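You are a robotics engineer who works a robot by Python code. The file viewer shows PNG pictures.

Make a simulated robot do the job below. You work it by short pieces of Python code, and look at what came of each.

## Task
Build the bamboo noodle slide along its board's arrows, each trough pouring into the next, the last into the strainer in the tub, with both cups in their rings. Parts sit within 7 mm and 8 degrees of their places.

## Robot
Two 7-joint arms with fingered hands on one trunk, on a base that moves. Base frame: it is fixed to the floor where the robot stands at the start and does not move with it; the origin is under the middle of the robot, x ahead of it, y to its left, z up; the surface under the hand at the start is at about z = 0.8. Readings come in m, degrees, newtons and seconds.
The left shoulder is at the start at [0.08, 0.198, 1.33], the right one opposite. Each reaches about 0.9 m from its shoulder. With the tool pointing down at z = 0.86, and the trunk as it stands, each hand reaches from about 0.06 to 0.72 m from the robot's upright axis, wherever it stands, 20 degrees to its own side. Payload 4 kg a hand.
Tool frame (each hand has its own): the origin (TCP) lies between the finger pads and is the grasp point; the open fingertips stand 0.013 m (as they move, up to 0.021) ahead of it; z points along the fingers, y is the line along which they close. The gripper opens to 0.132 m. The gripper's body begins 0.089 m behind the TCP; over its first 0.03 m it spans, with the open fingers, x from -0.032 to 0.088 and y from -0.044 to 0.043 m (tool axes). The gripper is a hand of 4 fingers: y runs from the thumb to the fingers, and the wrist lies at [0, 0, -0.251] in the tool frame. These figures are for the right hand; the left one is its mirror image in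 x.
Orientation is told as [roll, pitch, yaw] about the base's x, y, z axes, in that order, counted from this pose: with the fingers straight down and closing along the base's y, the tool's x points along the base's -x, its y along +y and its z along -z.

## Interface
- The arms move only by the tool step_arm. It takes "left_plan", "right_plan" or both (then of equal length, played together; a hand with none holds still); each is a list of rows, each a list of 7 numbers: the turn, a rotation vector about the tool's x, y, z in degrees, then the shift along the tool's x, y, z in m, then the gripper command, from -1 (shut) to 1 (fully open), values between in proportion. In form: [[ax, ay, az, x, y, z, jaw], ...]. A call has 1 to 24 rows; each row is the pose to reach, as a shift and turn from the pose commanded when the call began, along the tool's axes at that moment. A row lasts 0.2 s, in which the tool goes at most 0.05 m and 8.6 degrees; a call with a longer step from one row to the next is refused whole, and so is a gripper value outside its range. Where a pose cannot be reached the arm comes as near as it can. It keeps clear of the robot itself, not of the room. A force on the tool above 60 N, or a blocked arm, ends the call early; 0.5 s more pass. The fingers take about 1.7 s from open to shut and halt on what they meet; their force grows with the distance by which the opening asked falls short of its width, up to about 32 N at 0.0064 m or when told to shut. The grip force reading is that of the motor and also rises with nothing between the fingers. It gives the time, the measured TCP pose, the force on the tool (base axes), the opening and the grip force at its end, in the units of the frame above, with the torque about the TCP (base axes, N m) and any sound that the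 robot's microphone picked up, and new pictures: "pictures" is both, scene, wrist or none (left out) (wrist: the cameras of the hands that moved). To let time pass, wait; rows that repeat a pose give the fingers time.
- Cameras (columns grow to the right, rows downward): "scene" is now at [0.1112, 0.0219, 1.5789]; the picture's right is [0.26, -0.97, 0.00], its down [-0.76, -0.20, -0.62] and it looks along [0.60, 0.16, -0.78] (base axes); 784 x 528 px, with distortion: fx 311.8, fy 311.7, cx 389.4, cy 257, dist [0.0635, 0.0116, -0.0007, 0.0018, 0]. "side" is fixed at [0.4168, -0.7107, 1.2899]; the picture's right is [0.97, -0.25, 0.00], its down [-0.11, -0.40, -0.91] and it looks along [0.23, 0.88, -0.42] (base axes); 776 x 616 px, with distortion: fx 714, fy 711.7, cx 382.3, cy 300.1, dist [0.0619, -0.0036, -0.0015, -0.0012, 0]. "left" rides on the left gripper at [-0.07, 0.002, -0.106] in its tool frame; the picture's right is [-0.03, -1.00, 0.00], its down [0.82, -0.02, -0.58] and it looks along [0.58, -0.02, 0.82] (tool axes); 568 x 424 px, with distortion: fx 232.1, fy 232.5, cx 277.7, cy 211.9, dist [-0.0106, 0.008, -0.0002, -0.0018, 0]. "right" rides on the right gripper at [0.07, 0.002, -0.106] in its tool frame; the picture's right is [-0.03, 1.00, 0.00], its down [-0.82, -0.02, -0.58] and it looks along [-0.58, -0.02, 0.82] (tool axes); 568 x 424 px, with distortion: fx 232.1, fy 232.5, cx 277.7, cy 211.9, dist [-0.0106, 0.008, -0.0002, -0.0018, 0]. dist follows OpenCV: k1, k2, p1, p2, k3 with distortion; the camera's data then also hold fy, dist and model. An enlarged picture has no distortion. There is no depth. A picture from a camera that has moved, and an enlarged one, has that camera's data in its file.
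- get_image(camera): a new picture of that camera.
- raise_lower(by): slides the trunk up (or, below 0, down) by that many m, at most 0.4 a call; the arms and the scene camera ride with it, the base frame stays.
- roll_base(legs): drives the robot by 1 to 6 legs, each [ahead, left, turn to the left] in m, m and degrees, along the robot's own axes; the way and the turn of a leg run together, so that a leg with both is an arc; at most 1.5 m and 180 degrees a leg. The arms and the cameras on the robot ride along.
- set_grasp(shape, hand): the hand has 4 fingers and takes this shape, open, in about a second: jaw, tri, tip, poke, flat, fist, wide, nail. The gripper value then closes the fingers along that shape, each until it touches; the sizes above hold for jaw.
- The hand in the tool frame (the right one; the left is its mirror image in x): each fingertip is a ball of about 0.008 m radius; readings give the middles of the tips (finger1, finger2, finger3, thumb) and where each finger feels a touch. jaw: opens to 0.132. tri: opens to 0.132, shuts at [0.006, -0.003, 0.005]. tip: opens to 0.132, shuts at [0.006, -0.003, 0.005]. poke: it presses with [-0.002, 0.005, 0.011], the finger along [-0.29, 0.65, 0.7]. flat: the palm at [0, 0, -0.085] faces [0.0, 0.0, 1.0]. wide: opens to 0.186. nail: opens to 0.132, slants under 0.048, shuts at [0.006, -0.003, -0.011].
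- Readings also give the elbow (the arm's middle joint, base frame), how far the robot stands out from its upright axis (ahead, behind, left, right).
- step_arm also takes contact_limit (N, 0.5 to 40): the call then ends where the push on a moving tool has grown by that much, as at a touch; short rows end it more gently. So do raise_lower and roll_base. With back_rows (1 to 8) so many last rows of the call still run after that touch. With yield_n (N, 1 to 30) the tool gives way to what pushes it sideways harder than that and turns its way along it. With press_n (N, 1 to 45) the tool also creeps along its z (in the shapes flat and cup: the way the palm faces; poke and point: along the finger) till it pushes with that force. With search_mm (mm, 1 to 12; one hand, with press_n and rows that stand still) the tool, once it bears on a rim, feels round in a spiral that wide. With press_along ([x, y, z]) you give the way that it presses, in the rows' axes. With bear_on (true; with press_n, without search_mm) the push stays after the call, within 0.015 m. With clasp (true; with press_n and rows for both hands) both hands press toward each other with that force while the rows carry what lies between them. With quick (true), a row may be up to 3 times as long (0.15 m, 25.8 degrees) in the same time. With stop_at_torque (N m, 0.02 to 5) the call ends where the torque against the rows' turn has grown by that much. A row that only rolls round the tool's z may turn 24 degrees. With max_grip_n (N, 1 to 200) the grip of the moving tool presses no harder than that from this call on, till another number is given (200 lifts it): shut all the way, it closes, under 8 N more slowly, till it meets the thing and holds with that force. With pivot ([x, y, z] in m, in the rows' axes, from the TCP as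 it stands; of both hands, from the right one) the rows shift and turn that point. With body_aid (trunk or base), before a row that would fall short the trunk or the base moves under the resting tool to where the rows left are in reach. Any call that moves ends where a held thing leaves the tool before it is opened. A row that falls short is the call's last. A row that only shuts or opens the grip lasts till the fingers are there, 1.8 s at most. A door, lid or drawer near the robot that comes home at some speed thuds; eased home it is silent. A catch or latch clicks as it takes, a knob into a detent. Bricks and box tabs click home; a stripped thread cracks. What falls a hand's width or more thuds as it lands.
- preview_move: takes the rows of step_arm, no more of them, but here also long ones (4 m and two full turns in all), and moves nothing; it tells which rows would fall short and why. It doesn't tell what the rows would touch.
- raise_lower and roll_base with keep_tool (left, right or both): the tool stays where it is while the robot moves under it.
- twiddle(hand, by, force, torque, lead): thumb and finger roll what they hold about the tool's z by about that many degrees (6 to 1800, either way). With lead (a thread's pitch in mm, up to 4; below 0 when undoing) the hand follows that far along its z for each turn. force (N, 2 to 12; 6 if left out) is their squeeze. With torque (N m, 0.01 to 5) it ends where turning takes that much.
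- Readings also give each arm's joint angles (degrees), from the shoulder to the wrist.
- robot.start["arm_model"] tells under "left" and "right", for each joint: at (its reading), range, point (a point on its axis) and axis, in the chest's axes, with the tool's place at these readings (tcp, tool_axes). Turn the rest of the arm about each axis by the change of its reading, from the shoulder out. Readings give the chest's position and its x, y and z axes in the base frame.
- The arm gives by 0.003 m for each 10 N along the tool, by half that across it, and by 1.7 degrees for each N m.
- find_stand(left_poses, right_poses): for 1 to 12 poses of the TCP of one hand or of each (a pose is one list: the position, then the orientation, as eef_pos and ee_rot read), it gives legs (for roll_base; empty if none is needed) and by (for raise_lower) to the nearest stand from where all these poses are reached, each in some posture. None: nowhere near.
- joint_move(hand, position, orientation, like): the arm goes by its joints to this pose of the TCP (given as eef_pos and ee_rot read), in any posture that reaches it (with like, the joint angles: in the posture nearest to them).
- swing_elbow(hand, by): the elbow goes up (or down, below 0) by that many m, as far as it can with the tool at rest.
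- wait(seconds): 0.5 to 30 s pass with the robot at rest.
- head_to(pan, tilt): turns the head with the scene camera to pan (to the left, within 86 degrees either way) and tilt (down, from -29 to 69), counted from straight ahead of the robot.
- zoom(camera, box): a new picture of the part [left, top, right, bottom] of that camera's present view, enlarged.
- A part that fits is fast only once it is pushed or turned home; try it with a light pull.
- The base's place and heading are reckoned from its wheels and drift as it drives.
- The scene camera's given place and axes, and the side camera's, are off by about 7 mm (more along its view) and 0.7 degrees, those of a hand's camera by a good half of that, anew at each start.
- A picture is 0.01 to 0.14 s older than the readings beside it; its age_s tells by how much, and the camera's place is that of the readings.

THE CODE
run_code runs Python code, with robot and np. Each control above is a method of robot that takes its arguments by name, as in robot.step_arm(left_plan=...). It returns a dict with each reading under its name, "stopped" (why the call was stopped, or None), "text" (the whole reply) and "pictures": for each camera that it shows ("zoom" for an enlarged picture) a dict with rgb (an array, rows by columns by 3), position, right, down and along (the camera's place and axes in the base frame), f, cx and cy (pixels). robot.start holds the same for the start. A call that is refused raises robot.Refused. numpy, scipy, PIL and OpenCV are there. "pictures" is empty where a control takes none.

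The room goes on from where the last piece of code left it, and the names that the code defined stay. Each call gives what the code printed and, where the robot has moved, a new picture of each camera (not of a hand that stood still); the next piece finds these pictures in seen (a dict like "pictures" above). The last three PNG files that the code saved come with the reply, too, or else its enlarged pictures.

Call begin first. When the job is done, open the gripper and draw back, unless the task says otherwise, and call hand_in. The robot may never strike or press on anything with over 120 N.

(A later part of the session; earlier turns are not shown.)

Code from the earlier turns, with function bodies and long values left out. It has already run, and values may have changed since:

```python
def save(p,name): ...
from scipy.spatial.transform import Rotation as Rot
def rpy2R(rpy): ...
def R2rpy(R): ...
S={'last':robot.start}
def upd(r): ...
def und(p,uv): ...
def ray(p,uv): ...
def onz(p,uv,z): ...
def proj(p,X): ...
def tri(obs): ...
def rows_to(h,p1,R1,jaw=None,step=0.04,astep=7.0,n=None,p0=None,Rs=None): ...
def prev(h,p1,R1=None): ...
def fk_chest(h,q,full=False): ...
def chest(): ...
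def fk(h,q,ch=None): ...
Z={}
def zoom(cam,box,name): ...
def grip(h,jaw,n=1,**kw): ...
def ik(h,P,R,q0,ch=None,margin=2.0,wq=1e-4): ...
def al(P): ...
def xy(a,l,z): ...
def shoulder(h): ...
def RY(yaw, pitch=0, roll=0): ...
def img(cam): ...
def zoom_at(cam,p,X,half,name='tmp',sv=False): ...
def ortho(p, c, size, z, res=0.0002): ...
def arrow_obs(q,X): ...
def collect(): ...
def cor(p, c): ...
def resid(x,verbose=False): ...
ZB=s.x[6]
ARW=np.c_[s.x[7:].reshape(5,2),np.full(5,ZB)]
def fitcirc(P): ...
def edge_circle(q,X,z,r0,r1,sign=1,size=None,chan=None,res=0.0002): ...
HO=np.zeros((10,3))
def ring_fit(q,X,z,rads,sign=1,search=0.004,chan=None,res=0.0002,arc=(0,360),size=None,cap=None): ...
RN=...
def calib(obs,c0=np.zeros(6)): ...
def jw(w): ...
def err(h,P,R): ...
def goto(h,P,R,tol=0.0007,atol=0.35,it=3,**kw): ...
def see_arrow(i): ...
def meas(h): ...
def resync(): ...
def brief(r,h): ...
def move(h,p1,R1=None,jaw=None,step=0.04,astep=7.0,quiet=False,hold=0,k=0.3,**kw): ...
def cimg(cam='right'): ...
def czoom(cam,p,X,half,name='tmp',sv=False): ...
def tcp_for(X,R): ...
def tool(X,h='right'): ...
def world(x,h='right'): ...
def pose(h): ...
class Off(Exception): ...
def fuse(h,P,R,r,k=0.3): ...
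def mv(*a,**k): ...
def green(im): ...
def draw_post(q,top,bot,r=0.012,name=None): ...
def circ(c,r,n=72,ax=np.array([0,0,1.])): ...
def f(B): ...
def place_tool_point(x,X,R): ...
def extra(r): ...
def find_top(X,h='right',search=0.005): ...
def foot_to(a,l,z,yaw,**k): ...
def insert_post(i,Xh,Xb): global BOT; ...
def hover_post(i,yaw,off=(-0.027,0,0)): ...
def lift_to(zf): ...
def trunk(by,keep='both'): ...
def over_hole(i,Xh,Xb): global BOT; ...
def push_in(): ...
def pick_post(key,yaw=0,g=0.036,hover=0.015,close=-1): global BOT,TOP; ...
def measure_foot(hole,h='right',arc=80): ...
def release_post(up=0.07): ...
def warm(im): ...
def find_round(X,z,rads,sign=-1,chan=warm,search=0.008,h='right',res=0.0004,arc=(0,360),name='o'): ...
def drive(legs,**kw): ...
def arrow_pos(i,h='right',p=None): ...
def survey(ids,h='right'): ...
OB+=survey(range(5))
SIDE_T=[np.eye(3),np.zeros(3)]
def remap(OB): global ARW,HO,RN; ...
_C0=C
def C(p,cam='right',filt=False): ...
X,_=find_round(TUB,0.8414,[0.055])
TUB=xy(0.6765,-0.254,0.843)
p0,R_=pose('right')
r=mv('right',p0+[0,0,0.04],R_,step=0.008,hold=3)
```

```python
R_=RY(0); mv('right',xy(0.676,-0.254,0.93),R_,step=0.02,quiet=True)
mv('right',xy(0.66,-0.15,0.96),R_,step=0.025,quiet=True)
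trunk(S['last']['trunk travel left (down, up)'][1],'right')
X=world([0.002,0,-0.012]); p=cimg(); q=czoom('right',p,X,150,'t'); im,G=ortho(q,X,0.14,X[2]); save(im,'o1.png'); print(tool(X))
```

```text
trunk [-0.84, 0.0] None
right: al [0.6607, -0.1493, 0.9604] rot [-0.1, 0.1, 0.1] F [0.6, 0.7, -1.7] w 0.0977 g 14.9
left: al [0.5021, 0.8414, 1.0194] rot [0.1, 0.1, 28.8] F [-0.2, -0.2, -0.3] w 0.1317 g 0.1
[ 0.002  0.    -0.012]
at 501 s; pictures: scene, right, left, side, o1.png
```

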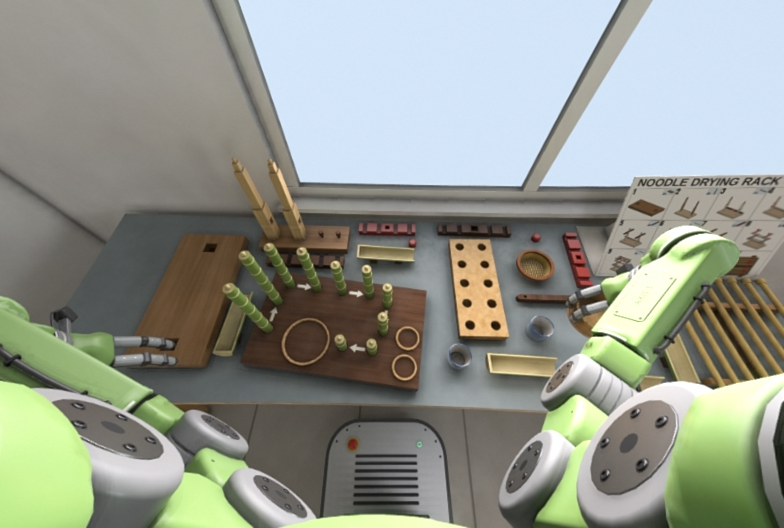

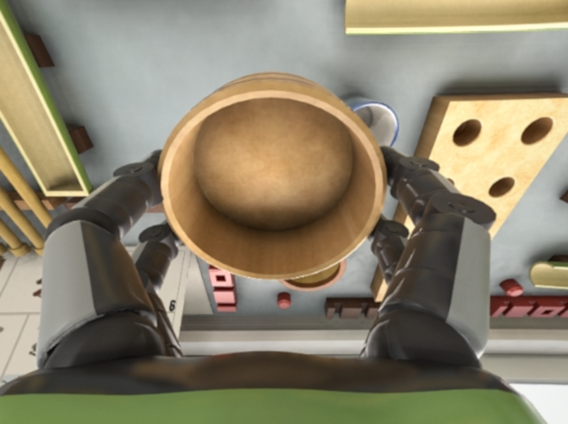

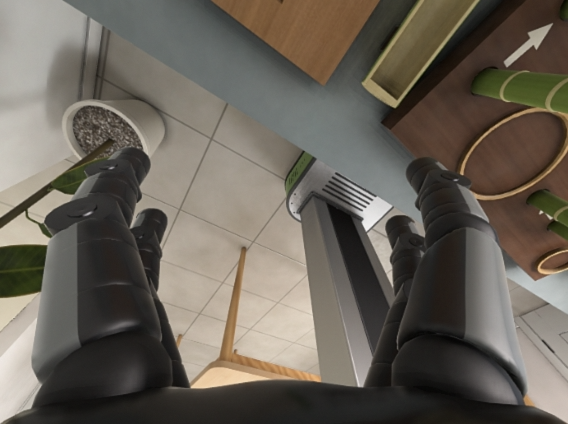

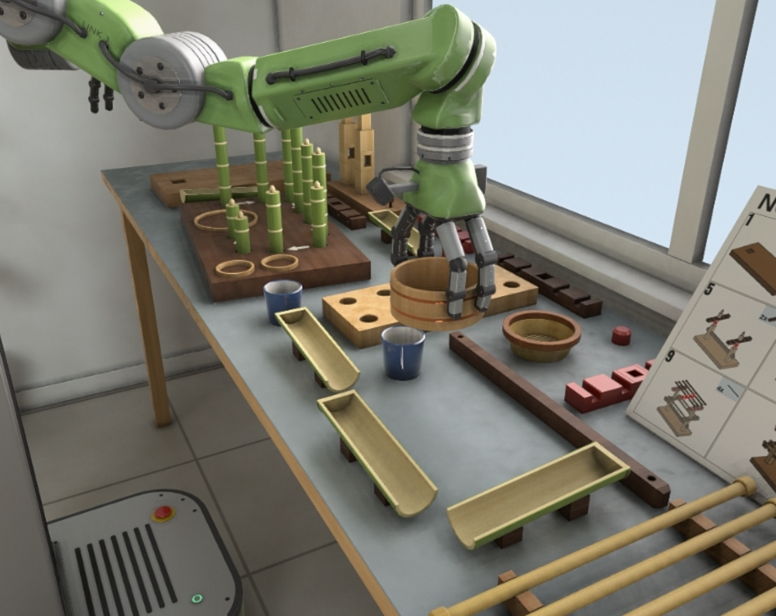

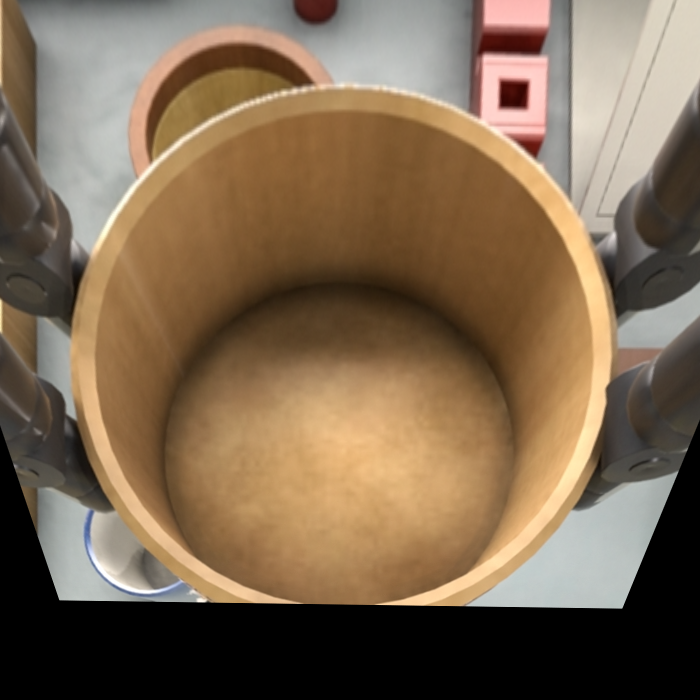

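```python
HELD=np.array([0.003,0.0008,0.035])
def held_to(X,R_,**k): return mv('right',place_tool_point(HELD,X,R_),R_,**k)
held_to(xy(0.66,0.15,0.985),RY(45),step=0.03,quiet=True)
held_to(xy(0.62,0.33,0.99),RY(90),step=0.03,quiet=True)
X=RN[0].copy(); X[2]=0.985
R_=RY(90); prev('right',place_tool_point(HELD,X,R_),R_)
held_to(X,R_,step=0.025,k=0.4)
X[2]=0.90; held_to(X,R_,step=0.015,k=0.4)
OB=survey([4,3])
X[2]=0.852; held_to(X,R_,step=0.01,k=0.4)
zoom('side',[170,130,320,249],'a'); zoom('right',[140,20,410,222],'b'); zoom('scene',[240,280,370,390],'c')
```

```text
every row is in reach
right fingertips at the last pose, as now bent (base frame): [[0.407, 0.663, 1.015], [0.4, 0.699, 1.014], [0.508, 0.725, 1.015], [0.52, 0.691, 1.014]]
right: al [0.6143, 0.5646, 1.0211] rot [0.2, 0.1, 89.8] F [0.1, -0.2, -0.1] w 0.0973 g 15.2
right: al [0.6132, 0.5631, 0.9343] rot [0.2, 0.1, 89.8] F [-0.6, 0.0, -0.7] w 0.0973 g 15.1
right: al [0.6128, 0.5618, 0.888] rot [-0.2, -0.1, 90.1] F [0.3, 0.8, -1.0] w 0.0972 g 14.4
at 512 s; pictures: scene, right, side, a.png, b.png, c.png
```

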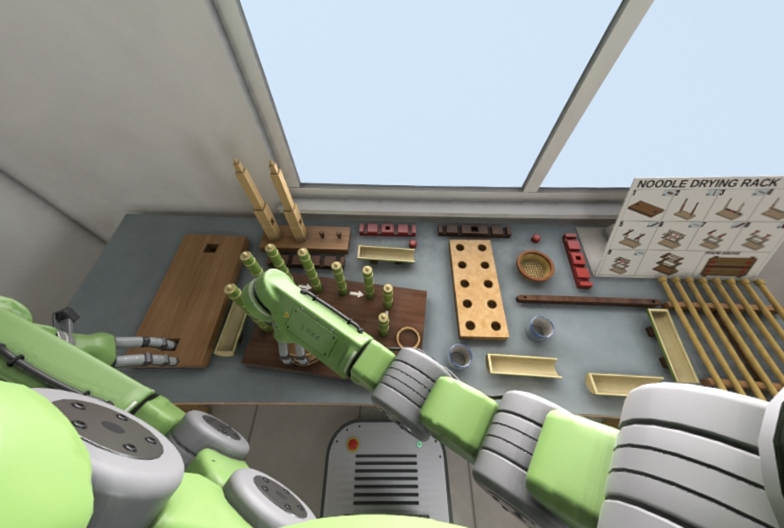

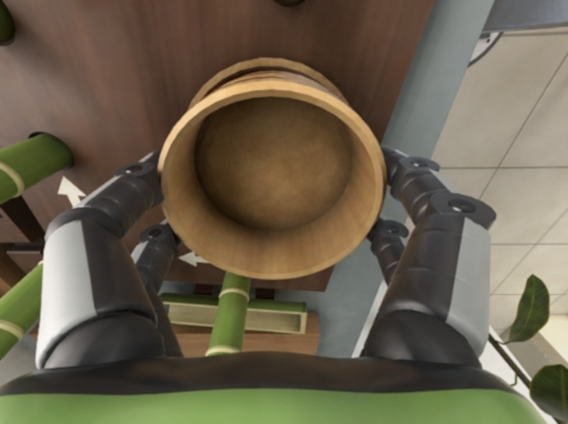

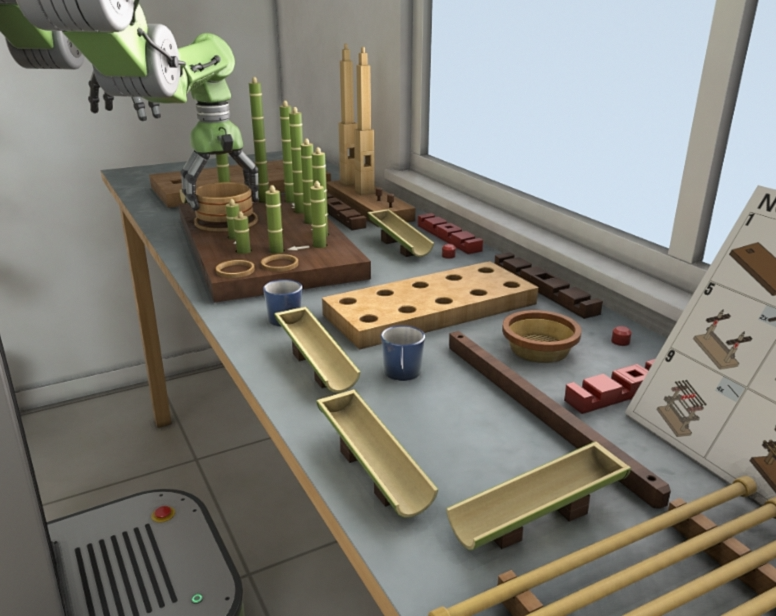

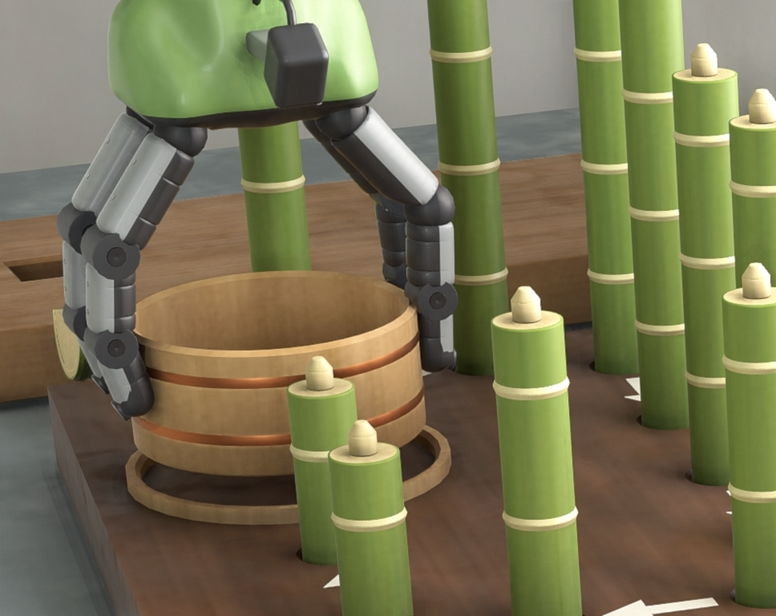

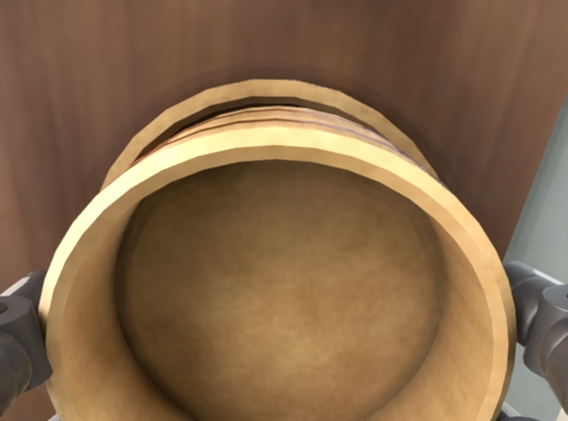

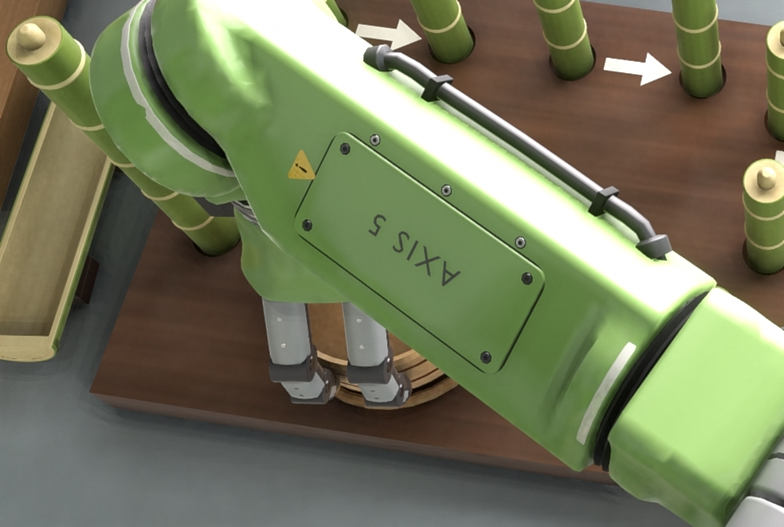

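```python
p0,R_=pose('right'); mv('right',p0+xy(0.0027,0.0004,-0.004),R_,k=0)
zoom('side',[170,130,320,249],'a'); zoom('right',[140,20,410,222],'b')
p0,R_=pose('right')
r=move('right',p0+[0,0,-0.022],R_,step=0.002,contact_limit=4,k=0); print(world(HELD))
zoom('side',[170,130,320,249],'c')
```

```text
right: al [0.6153, 0.5629, 0.8835] rot [-0.2, -0.1, 90.1] F [-0.1, -0.2, -1.4] w 0.0972 g 14.6
right: al [0.6156, 0.5643, 0.8691] rot [-0.2, -0.1, 90.1] F [-0.5, 0.0, -1.3] w 0.0972 g 15.0 STOPPED: stopped in row 10 (right hand): the force on the tool changed by as much as was asked; the commanded pose now lies on the row's line, as far along as the tool got
[0.4609 0.6935 0.8341]
at 515 s; pictures: scene, right, side, a.png, b.png, c.png
```

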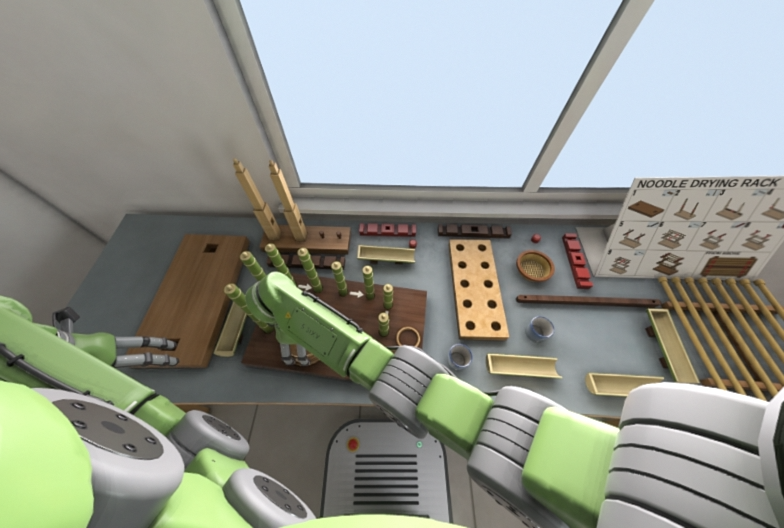

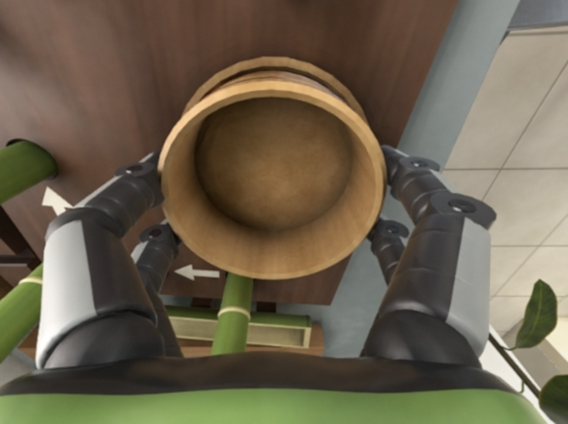

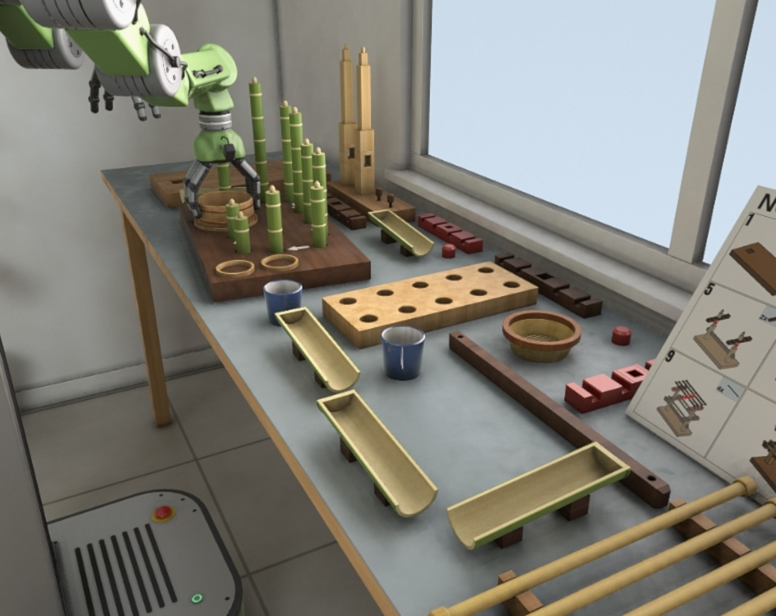

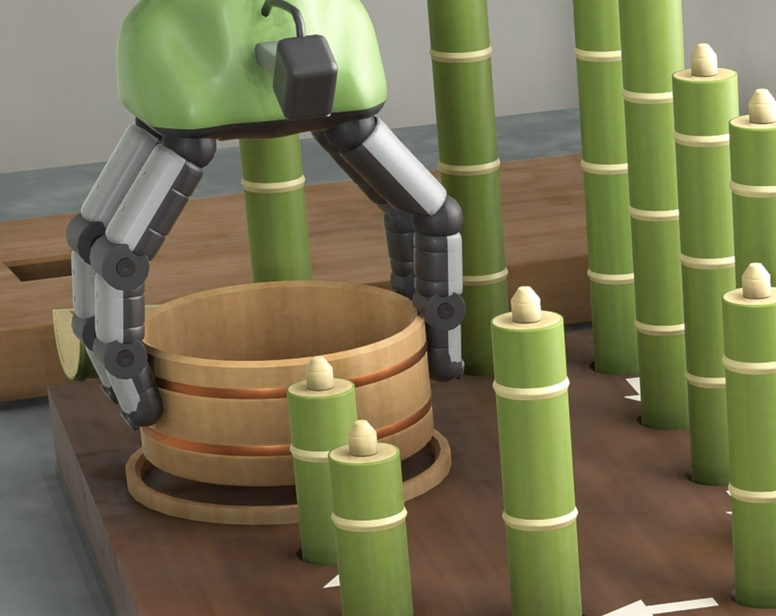

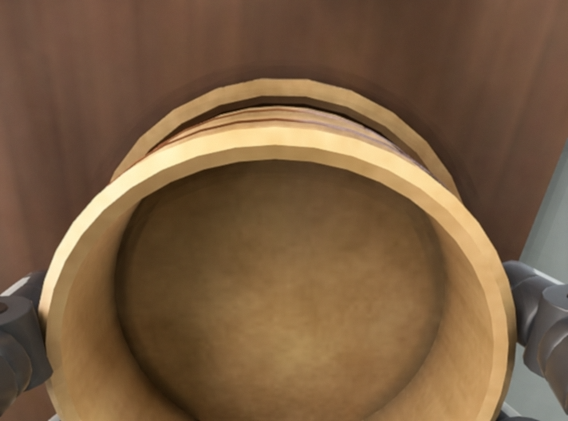

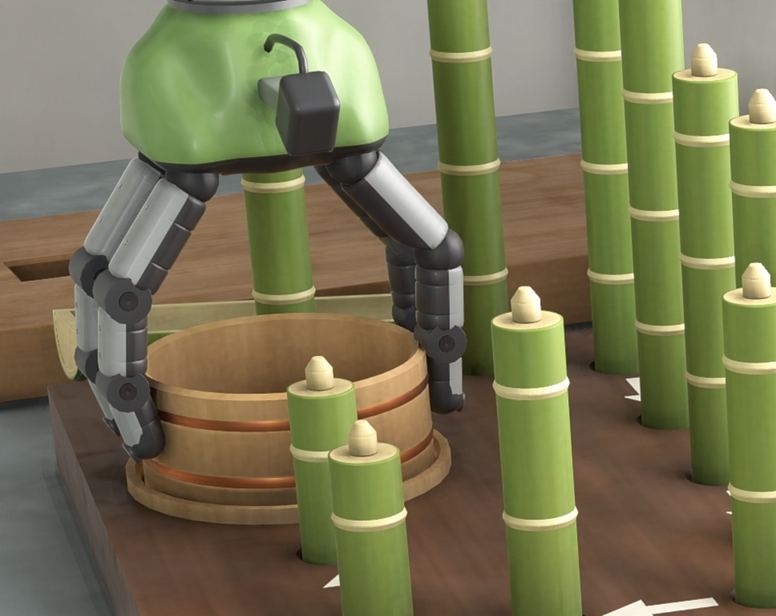

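```python
grip('right',1.0,n=5); p0,R_=pose('right'); mv('right',p0+[0,0,0.10],R_,step=0.02,k=0.4)
p=cimg(); X=RN[0]+[0,0,0.046]; q=czoom('right',p,X,130,'t'); im,G=ortho(q,X,0.14,X[2]); save(im,'o1.png')
mv('right',xy(0.61,0.50,1.02),R_,quiet=True)
mv('right',xy(0.66,0.25,1.02),RY(45),quiet=True)
mv('right',xy(0.80,-0.05,0.98),RY(0),quiet=True)
mv('right',xy(0.865,-0.10,0.94),RY(0),k=0.5)
STR=xy(0.8609,-0.101,0.8293); p=cimg(); q=czoom('right',p,STR,130,'st1'); im,G=ortho(q,STR,0.14,STR[2]); save(im,'o2.png')
zoom('side',[490,285,600,372],'st_side')
```

```text
right: al [0.6153, 0.563, 0.8707] rot [-0.3, -0.1, 90.1] F [-0.9, -0.3, 0.0] w 0.1316 g 0.0 Fm [-0.22, -0.07, -0.02]
  tips [[0.018, 0.0739, 0.0052], [-0.0179, 0.0737, 0.0052], [-0.0181, -0.0737, 0.0054], [0.0181, -0.0734, 0.0055]]
right: al [0.6149, 0.5629, 0.9693] rot [-0.3, -0.5, 90.0] F [-0.8, 0.1, -1.4] w 0.1316 g 0.1
right: al [0.8659, -0.1019, 0.9418] rot [-0.3, 0.1, -0.1] F [0.3, -0.3, -0.4] w 0.1316 g 0.0
at 526 s; pictures: scene, right, side, o1.png, o2.png, st_side.png
```

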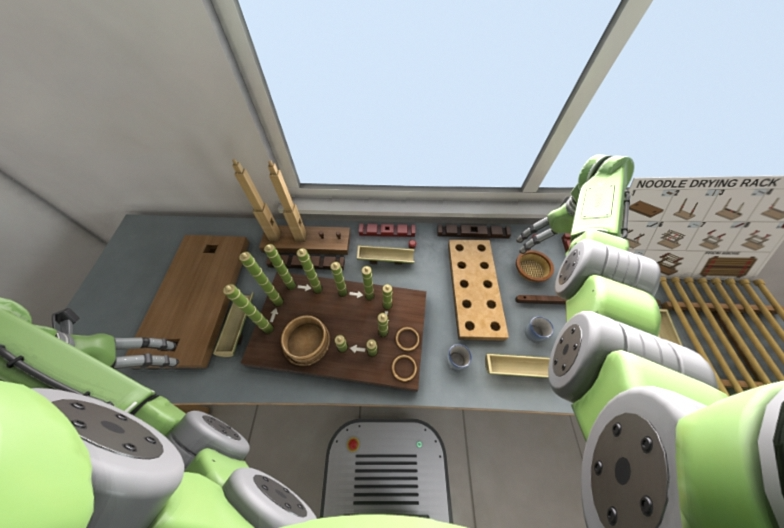

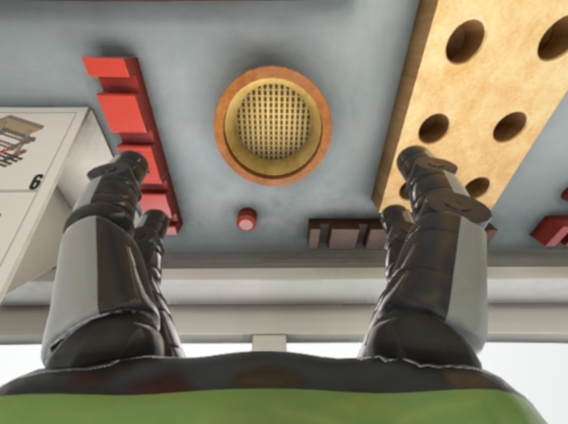

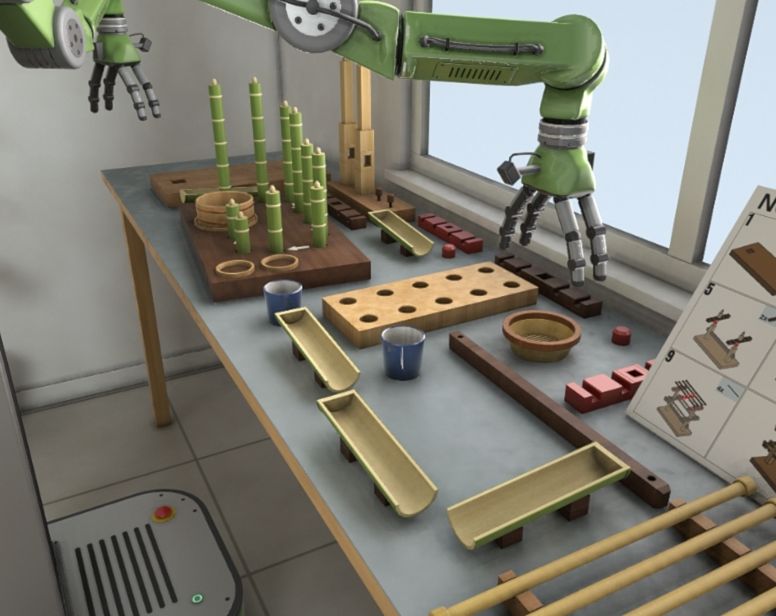

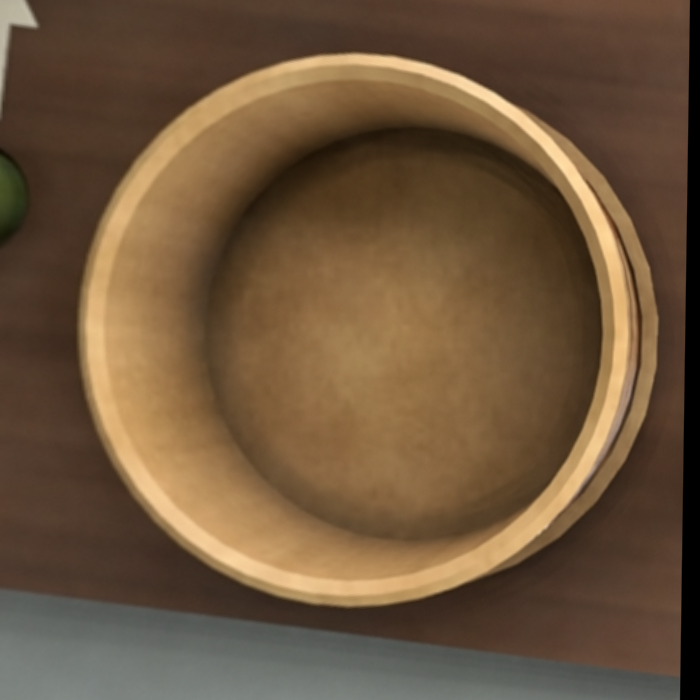

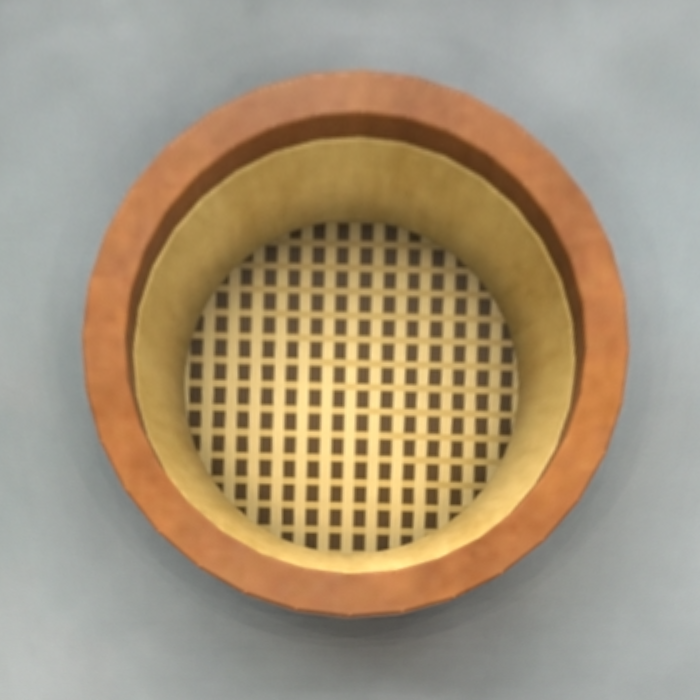

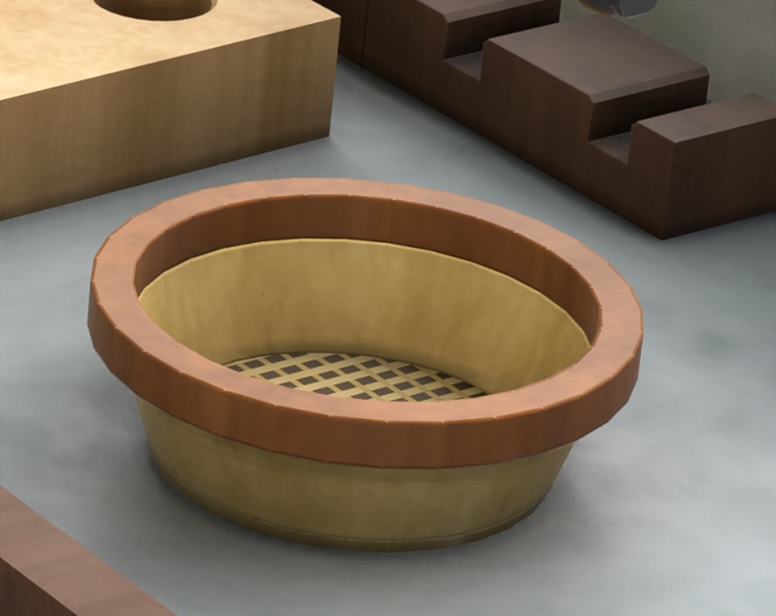

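```python
TUBC=xy(al(RN[0])[0]+0.004,al(RN[0])[1]-0.0008,ZB+0.046)
qs=C(Z['st_side'],'side'); Xw=xy(0.8627,-0.102,0.8293)
X,e=tri([(Z['st1'],proj(Z['st1'],Xw)[0]),(qs,(367,297))]); print(al(X),e)
trunk(-0.08,'right')
STR=xy(0.8627,-0.102,0.830); R_=RY(0)
mv('right',STR+[0,0,0.05],R_,step=0.02,k=0.5)
r=upd(robot.wait(seconds=1.0))
X,_=find_round(STR,0.830,[0.0545])
prev('right',STR,R_)
```

```text
[ 0.8622 -0.1018  0.8302] [0.0002 0.0002]
trunk [-0.784, 0.056] None
right: al [0.8659, -0.1017, 0.9401] rot [-0.3, 0.1, -0.1] F [0.0, 1.4, -0.1] w 0.1316 g 0.2
left: al [0.502, 0.8422, 0.9464] rot [0.1, 0.1, 28.8] F [0.7, -0.3, 0.6] w 0.1317 g 0.1
  >> right hand out of reach, approached as far as the arm can: row 1
right: al [0.8619, -0.1033, 0.8831] rot [-0.3, 0.1, -0.1] F [-0.4, 0.5, -0.1] w 0.1316 g 0.1
round [ 0.8639 -0.103   0.83  ] 0.0549 0.93
every row is in reach
right fingertips at the last pose, as now bent (base frame): [[0.826, 0.178, 0.826], [0.86, 0.187, 0.826], [0.897, 0.043, 0.826], [0.861, 0.034, 0.824]]
at 533 s; pictures: scene, right, left, side, o.png
```

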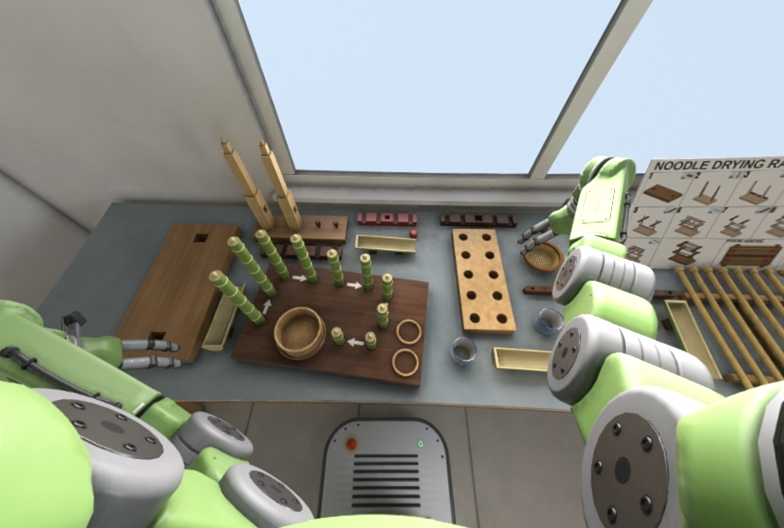

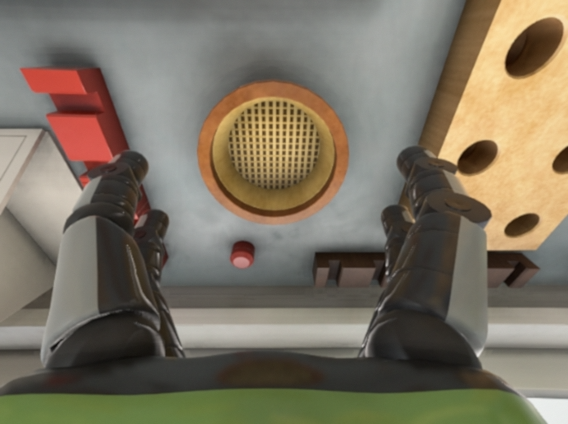

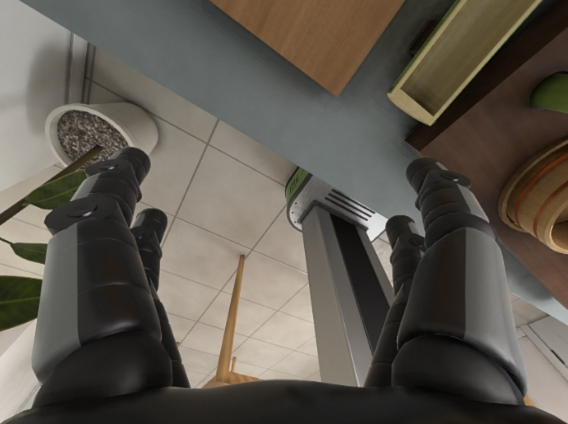

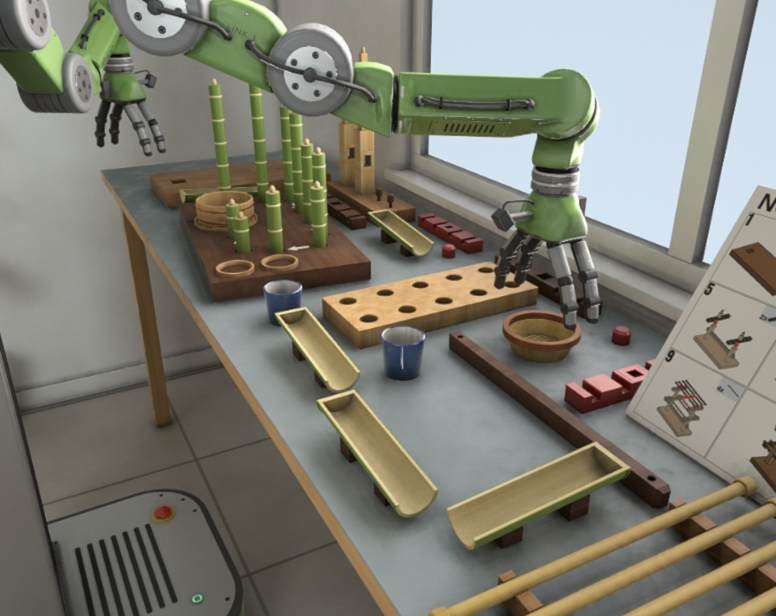

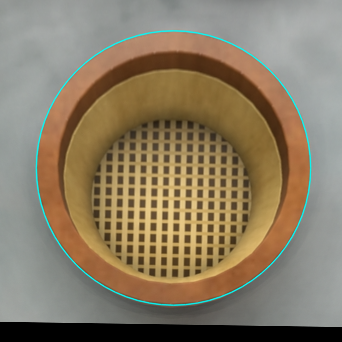

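```python
STR=xy(0.863,-0.1028,0.830)
mv('right',STR+[0,0,0.0],R_,step=0.006,contact_limit=5)
r=grip('right',-1,max_grip_n=12); print(r.get('right_touch'))
zoom('side',[470,250,620,369],'a0')
p0,R_=pose('right'); print('in tool',tool(STR))
r=mv('right',p0+[0,0,0.04],R_,step=0.008,hold=3); print(r.get('right_touch'))
zoom('side',[470,250,620,369],'a')
X,_=find_round(world([0,0,0]),world([0,0,0])[2],[0.0545]); print(tool(X))
```

```text
right: al [0.8623, -0.1022, 0.8325] rot [0.1, 0.0, 0.0] F [-0.3, -0.1, -0.3] w 0.1316 g 0.0
right: al [0.8621, -0.1021, 0.8323] rot [0.1, 0.0, 0.0] F [-0.3, 0.2, 0.3] w 0.0947 g 12.1 Fm [-0.14, 0.12, 0.03]
  tips [[0.0178, 0.0529, 0.0052], [-0.0181, 0.0533, 0.0063], [-0.0188, -0.0563, 0.0051], [0.0194, -0.057, 0.0061]]
[[0.0174, 0.0478, 0.0037], [-0.0162, 0.0487, 0.0029], [-0.017, -0.0519, 0.0023], [0.017, -0.0522, 0.0028]]
in tool [-0.0002 -0.0002  0.0007]
right: al [0.8622, -0.1019, 0.8704] rot [0.1, 0.0, 0.0] F [0.0, -0.1, 0.1] w 0.0943 g 12.0 Fm [-0.09, -0.03, -0.41]
[[0.0179, 0.0479, 0.0039], [-0.0161, 0.0477, 0.003], [-0.0164, -0.0532, 0.0018], [0.0176, -0.0517, 0.0013]]
round [ 0.8662 -0.105   0.8706] 0.0569 0.63
[-0.0036 -0.0026 -0.    ]
at 540 s; pictures: scene, right, side, a0.png, a.png, o.png
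```

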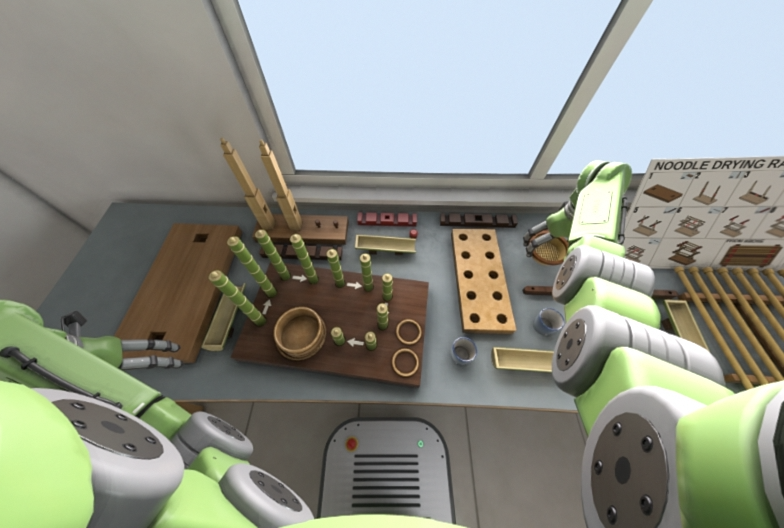

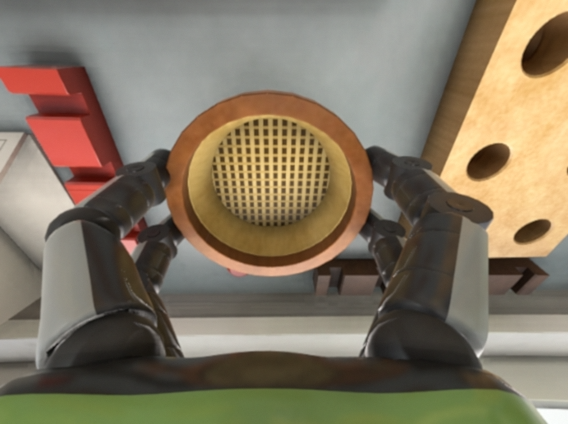

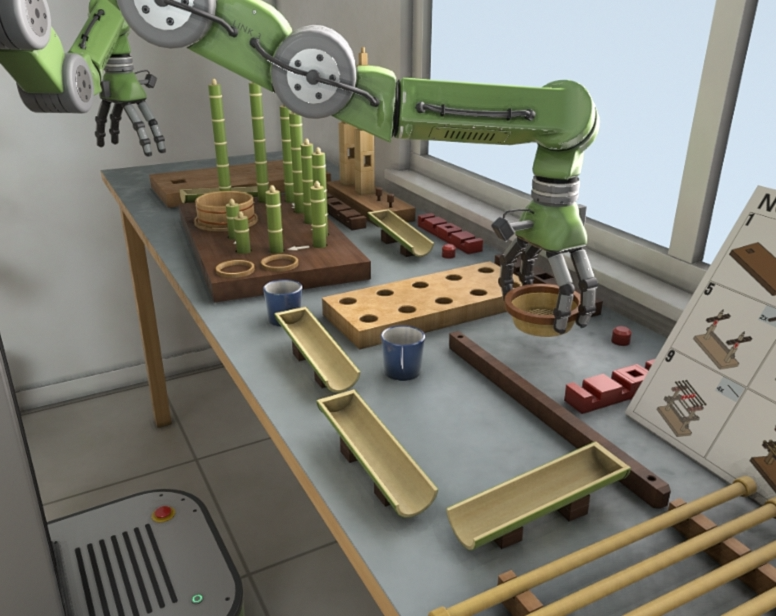

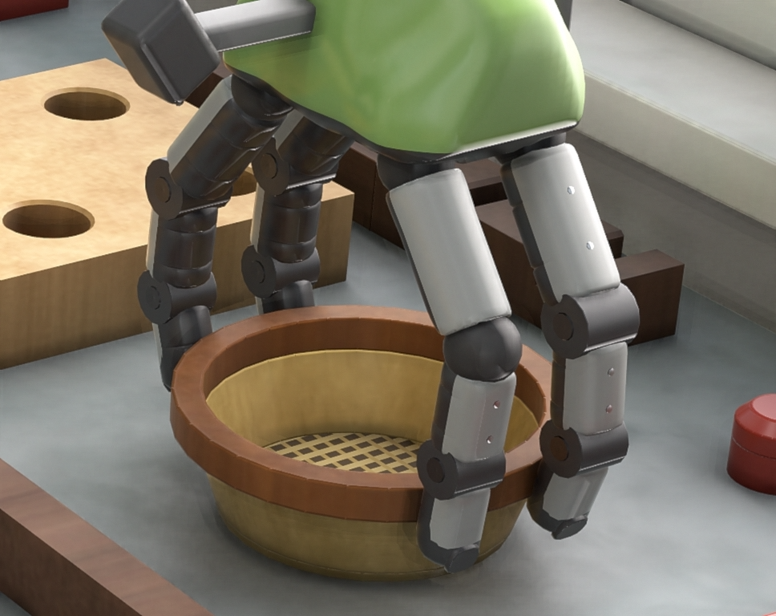

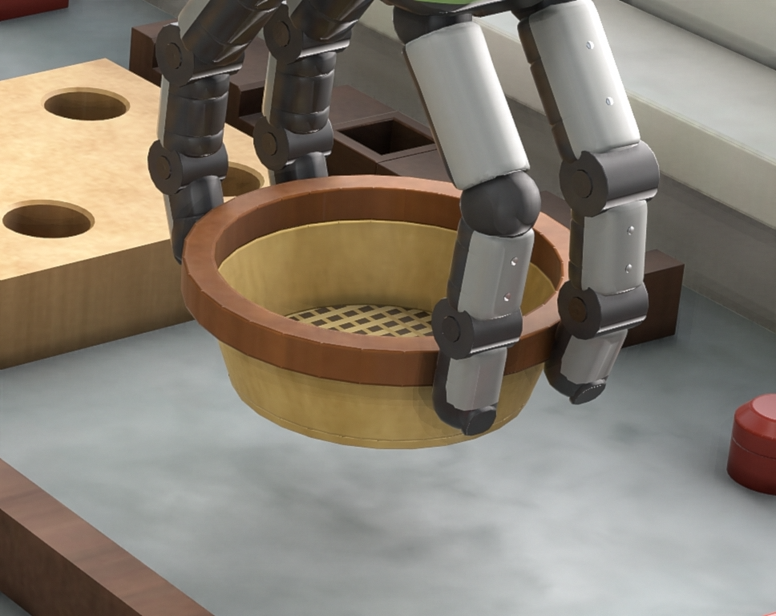

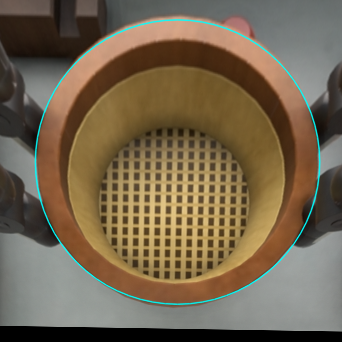

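```python
HELD=np.array([0.0005,-0.002,0.028])   # bottom centre
R_=RY(0); mv('right',xy(0.86,-0.10,0.93),R_,step=0.02,quiet=True)
mv('right',xy(0.76,0.0,0.98),R_,step=0.03,quiet=True)
trunk(S['last']['trunk travel left (down, up)'][1],'right')
held_to(xy(0.66,0.15,0.985),RY(45),step=0.03,quiet=True)
held_to(xy(0.62,0.33,0.99),RY(90),step=0.03,quiet=True)
X=TUBC.copy(); X[2]=0.985; R_=RY(90)
held_to(X,R_,step=0.025,k=0.4)
X[2]=0.93; held_to(X,R_,step=0.015,k=0.4)
X[2]=0.888; held_to(X,R_,step=0.01,k=0.4)
zoom('side',[170,130,320,249],'a'); zoom('right',[140,20,410,222],'b')
```

```text
trunk [-0.84, 0.0] None
right: al [0.7596, 0.0013, 0.9798] rot [0.1, 0.0, 0.0] F [-0.1, -0.5, -0.9] w 0.0928 g 11.7
left: al [0.501, 0.8419, 0.9975] rot [0.1, 0.2, 28.8] F [-0.2, -0.3, -0.3] w 0.1317 g 0.1
  >> right hand out of reach, approached as far as the arm can: row 1
right: al [0.6125, 0.5598, 1.0118] rot [0.0, 0.1, 89.9] F [0.0, 0.3, -0.7] w 0.0931 g 12.0
right: al [0.6135, 0.559, 0.9578] rot [0.0, 0.1, 89.9] F [-0.3, -0.3, -1.2] w 0.0928 g 12.4
right: al [0.6112, 0.5588, 0.9147] rot [0.0, 0.1, 89.9] F [-0.9, -0.6, -0.2] w 0.0928 g 12.0
at 554 s; pictures: scene, right, left, side, a.png, b.png
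```

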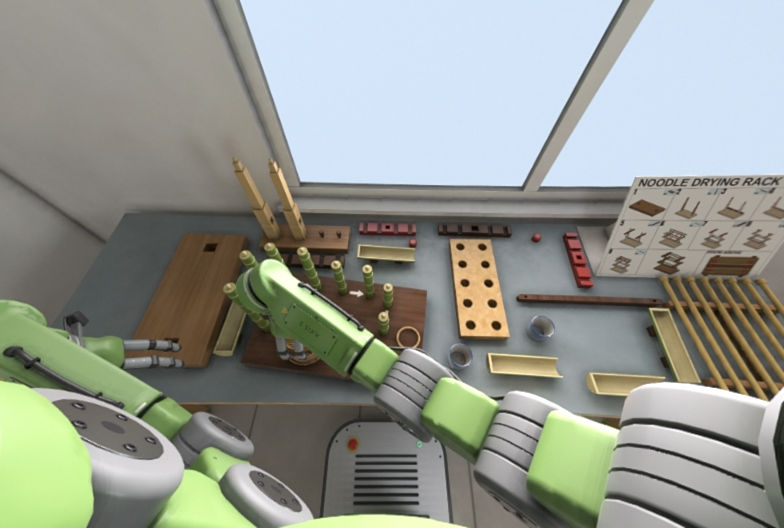

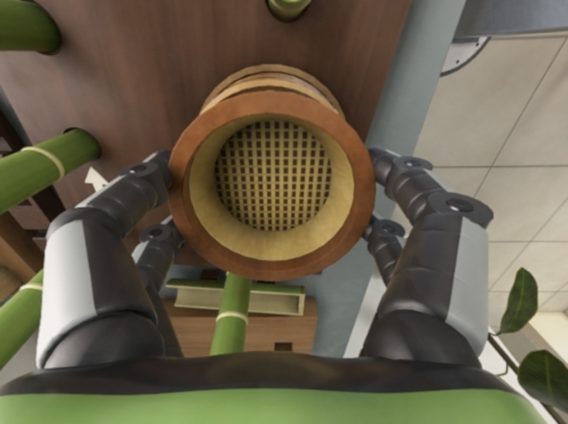

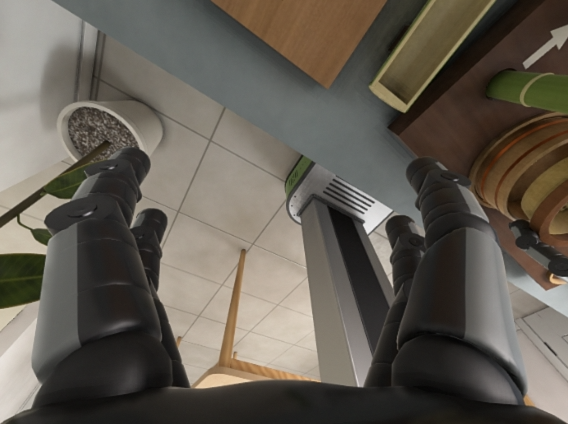

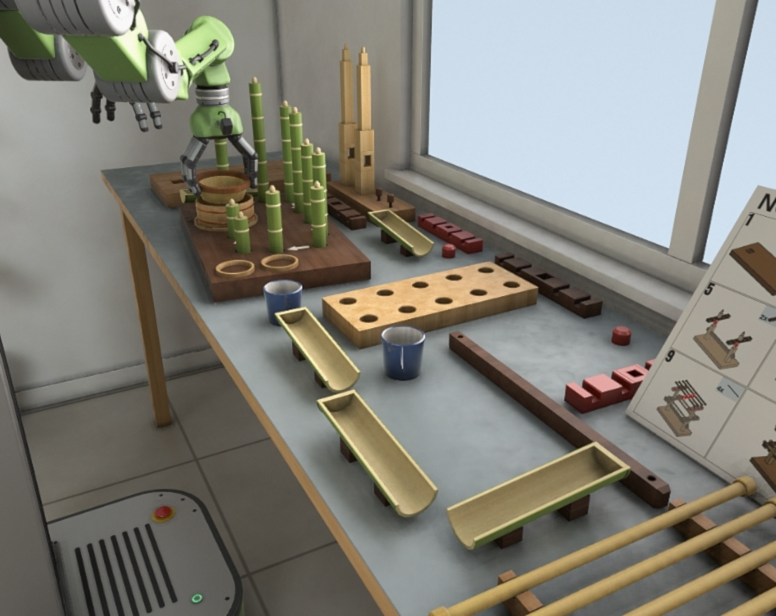

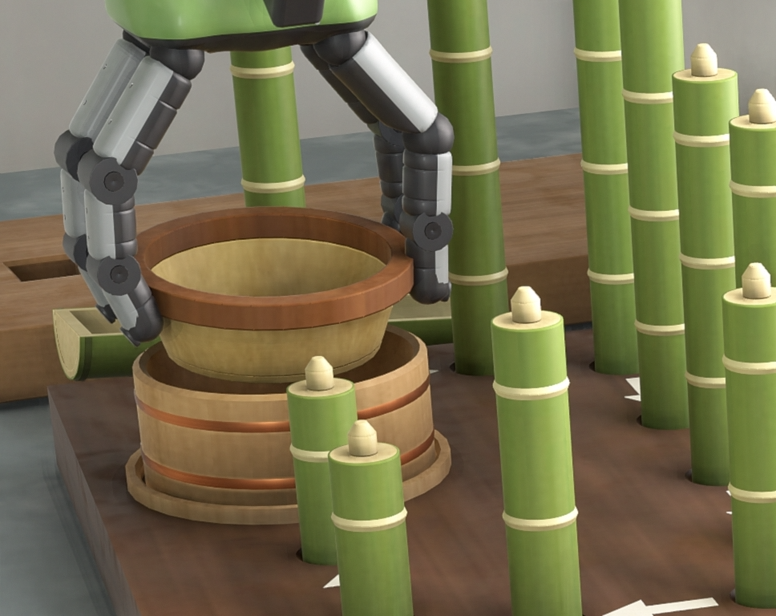

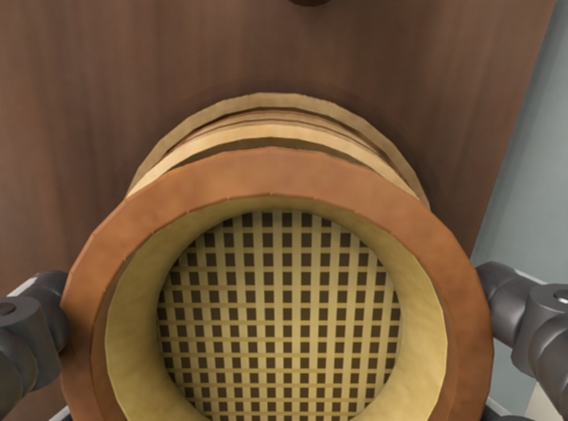

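```python
p0,R_=pose('right'); mv('right',p0+xy(0.001,0,-0.008),R_,k=0,quiet=True)
p0,R_=pose('right')
r=move('right',p0+[0,0,-0.026],R_,step=0.002,contact_limit=2.5,k=0); print(al(world(HELD)),r.get('right_touch'))
zoom('side',[170,130,320,249],'a'); zoom('right',[140,20,410,222],'b')
```

```text
right: al [0.6131, 0.5587, 0.8952] rot [0.0, 0.0, 90.0] F [-0.9, -0.6, 0.9] w 0.0926 g 11.8 STOPPED: stopped in row 9 (right hand): the force on the tool changed by as much as was asked; the commanded pose now lies on the row's line, as far along as the tool got
[0.6151 0.5582 0.8672] [[0.0171, 0.0491, 0.0022], [-0.0162, 0.0502, -0.0001], [-0.0173, -0.0521, 0.0011], [0.0172, -0.0509, 0.0001]]
at 557 s; pictures: scene, right, side, a.png, b.png
```

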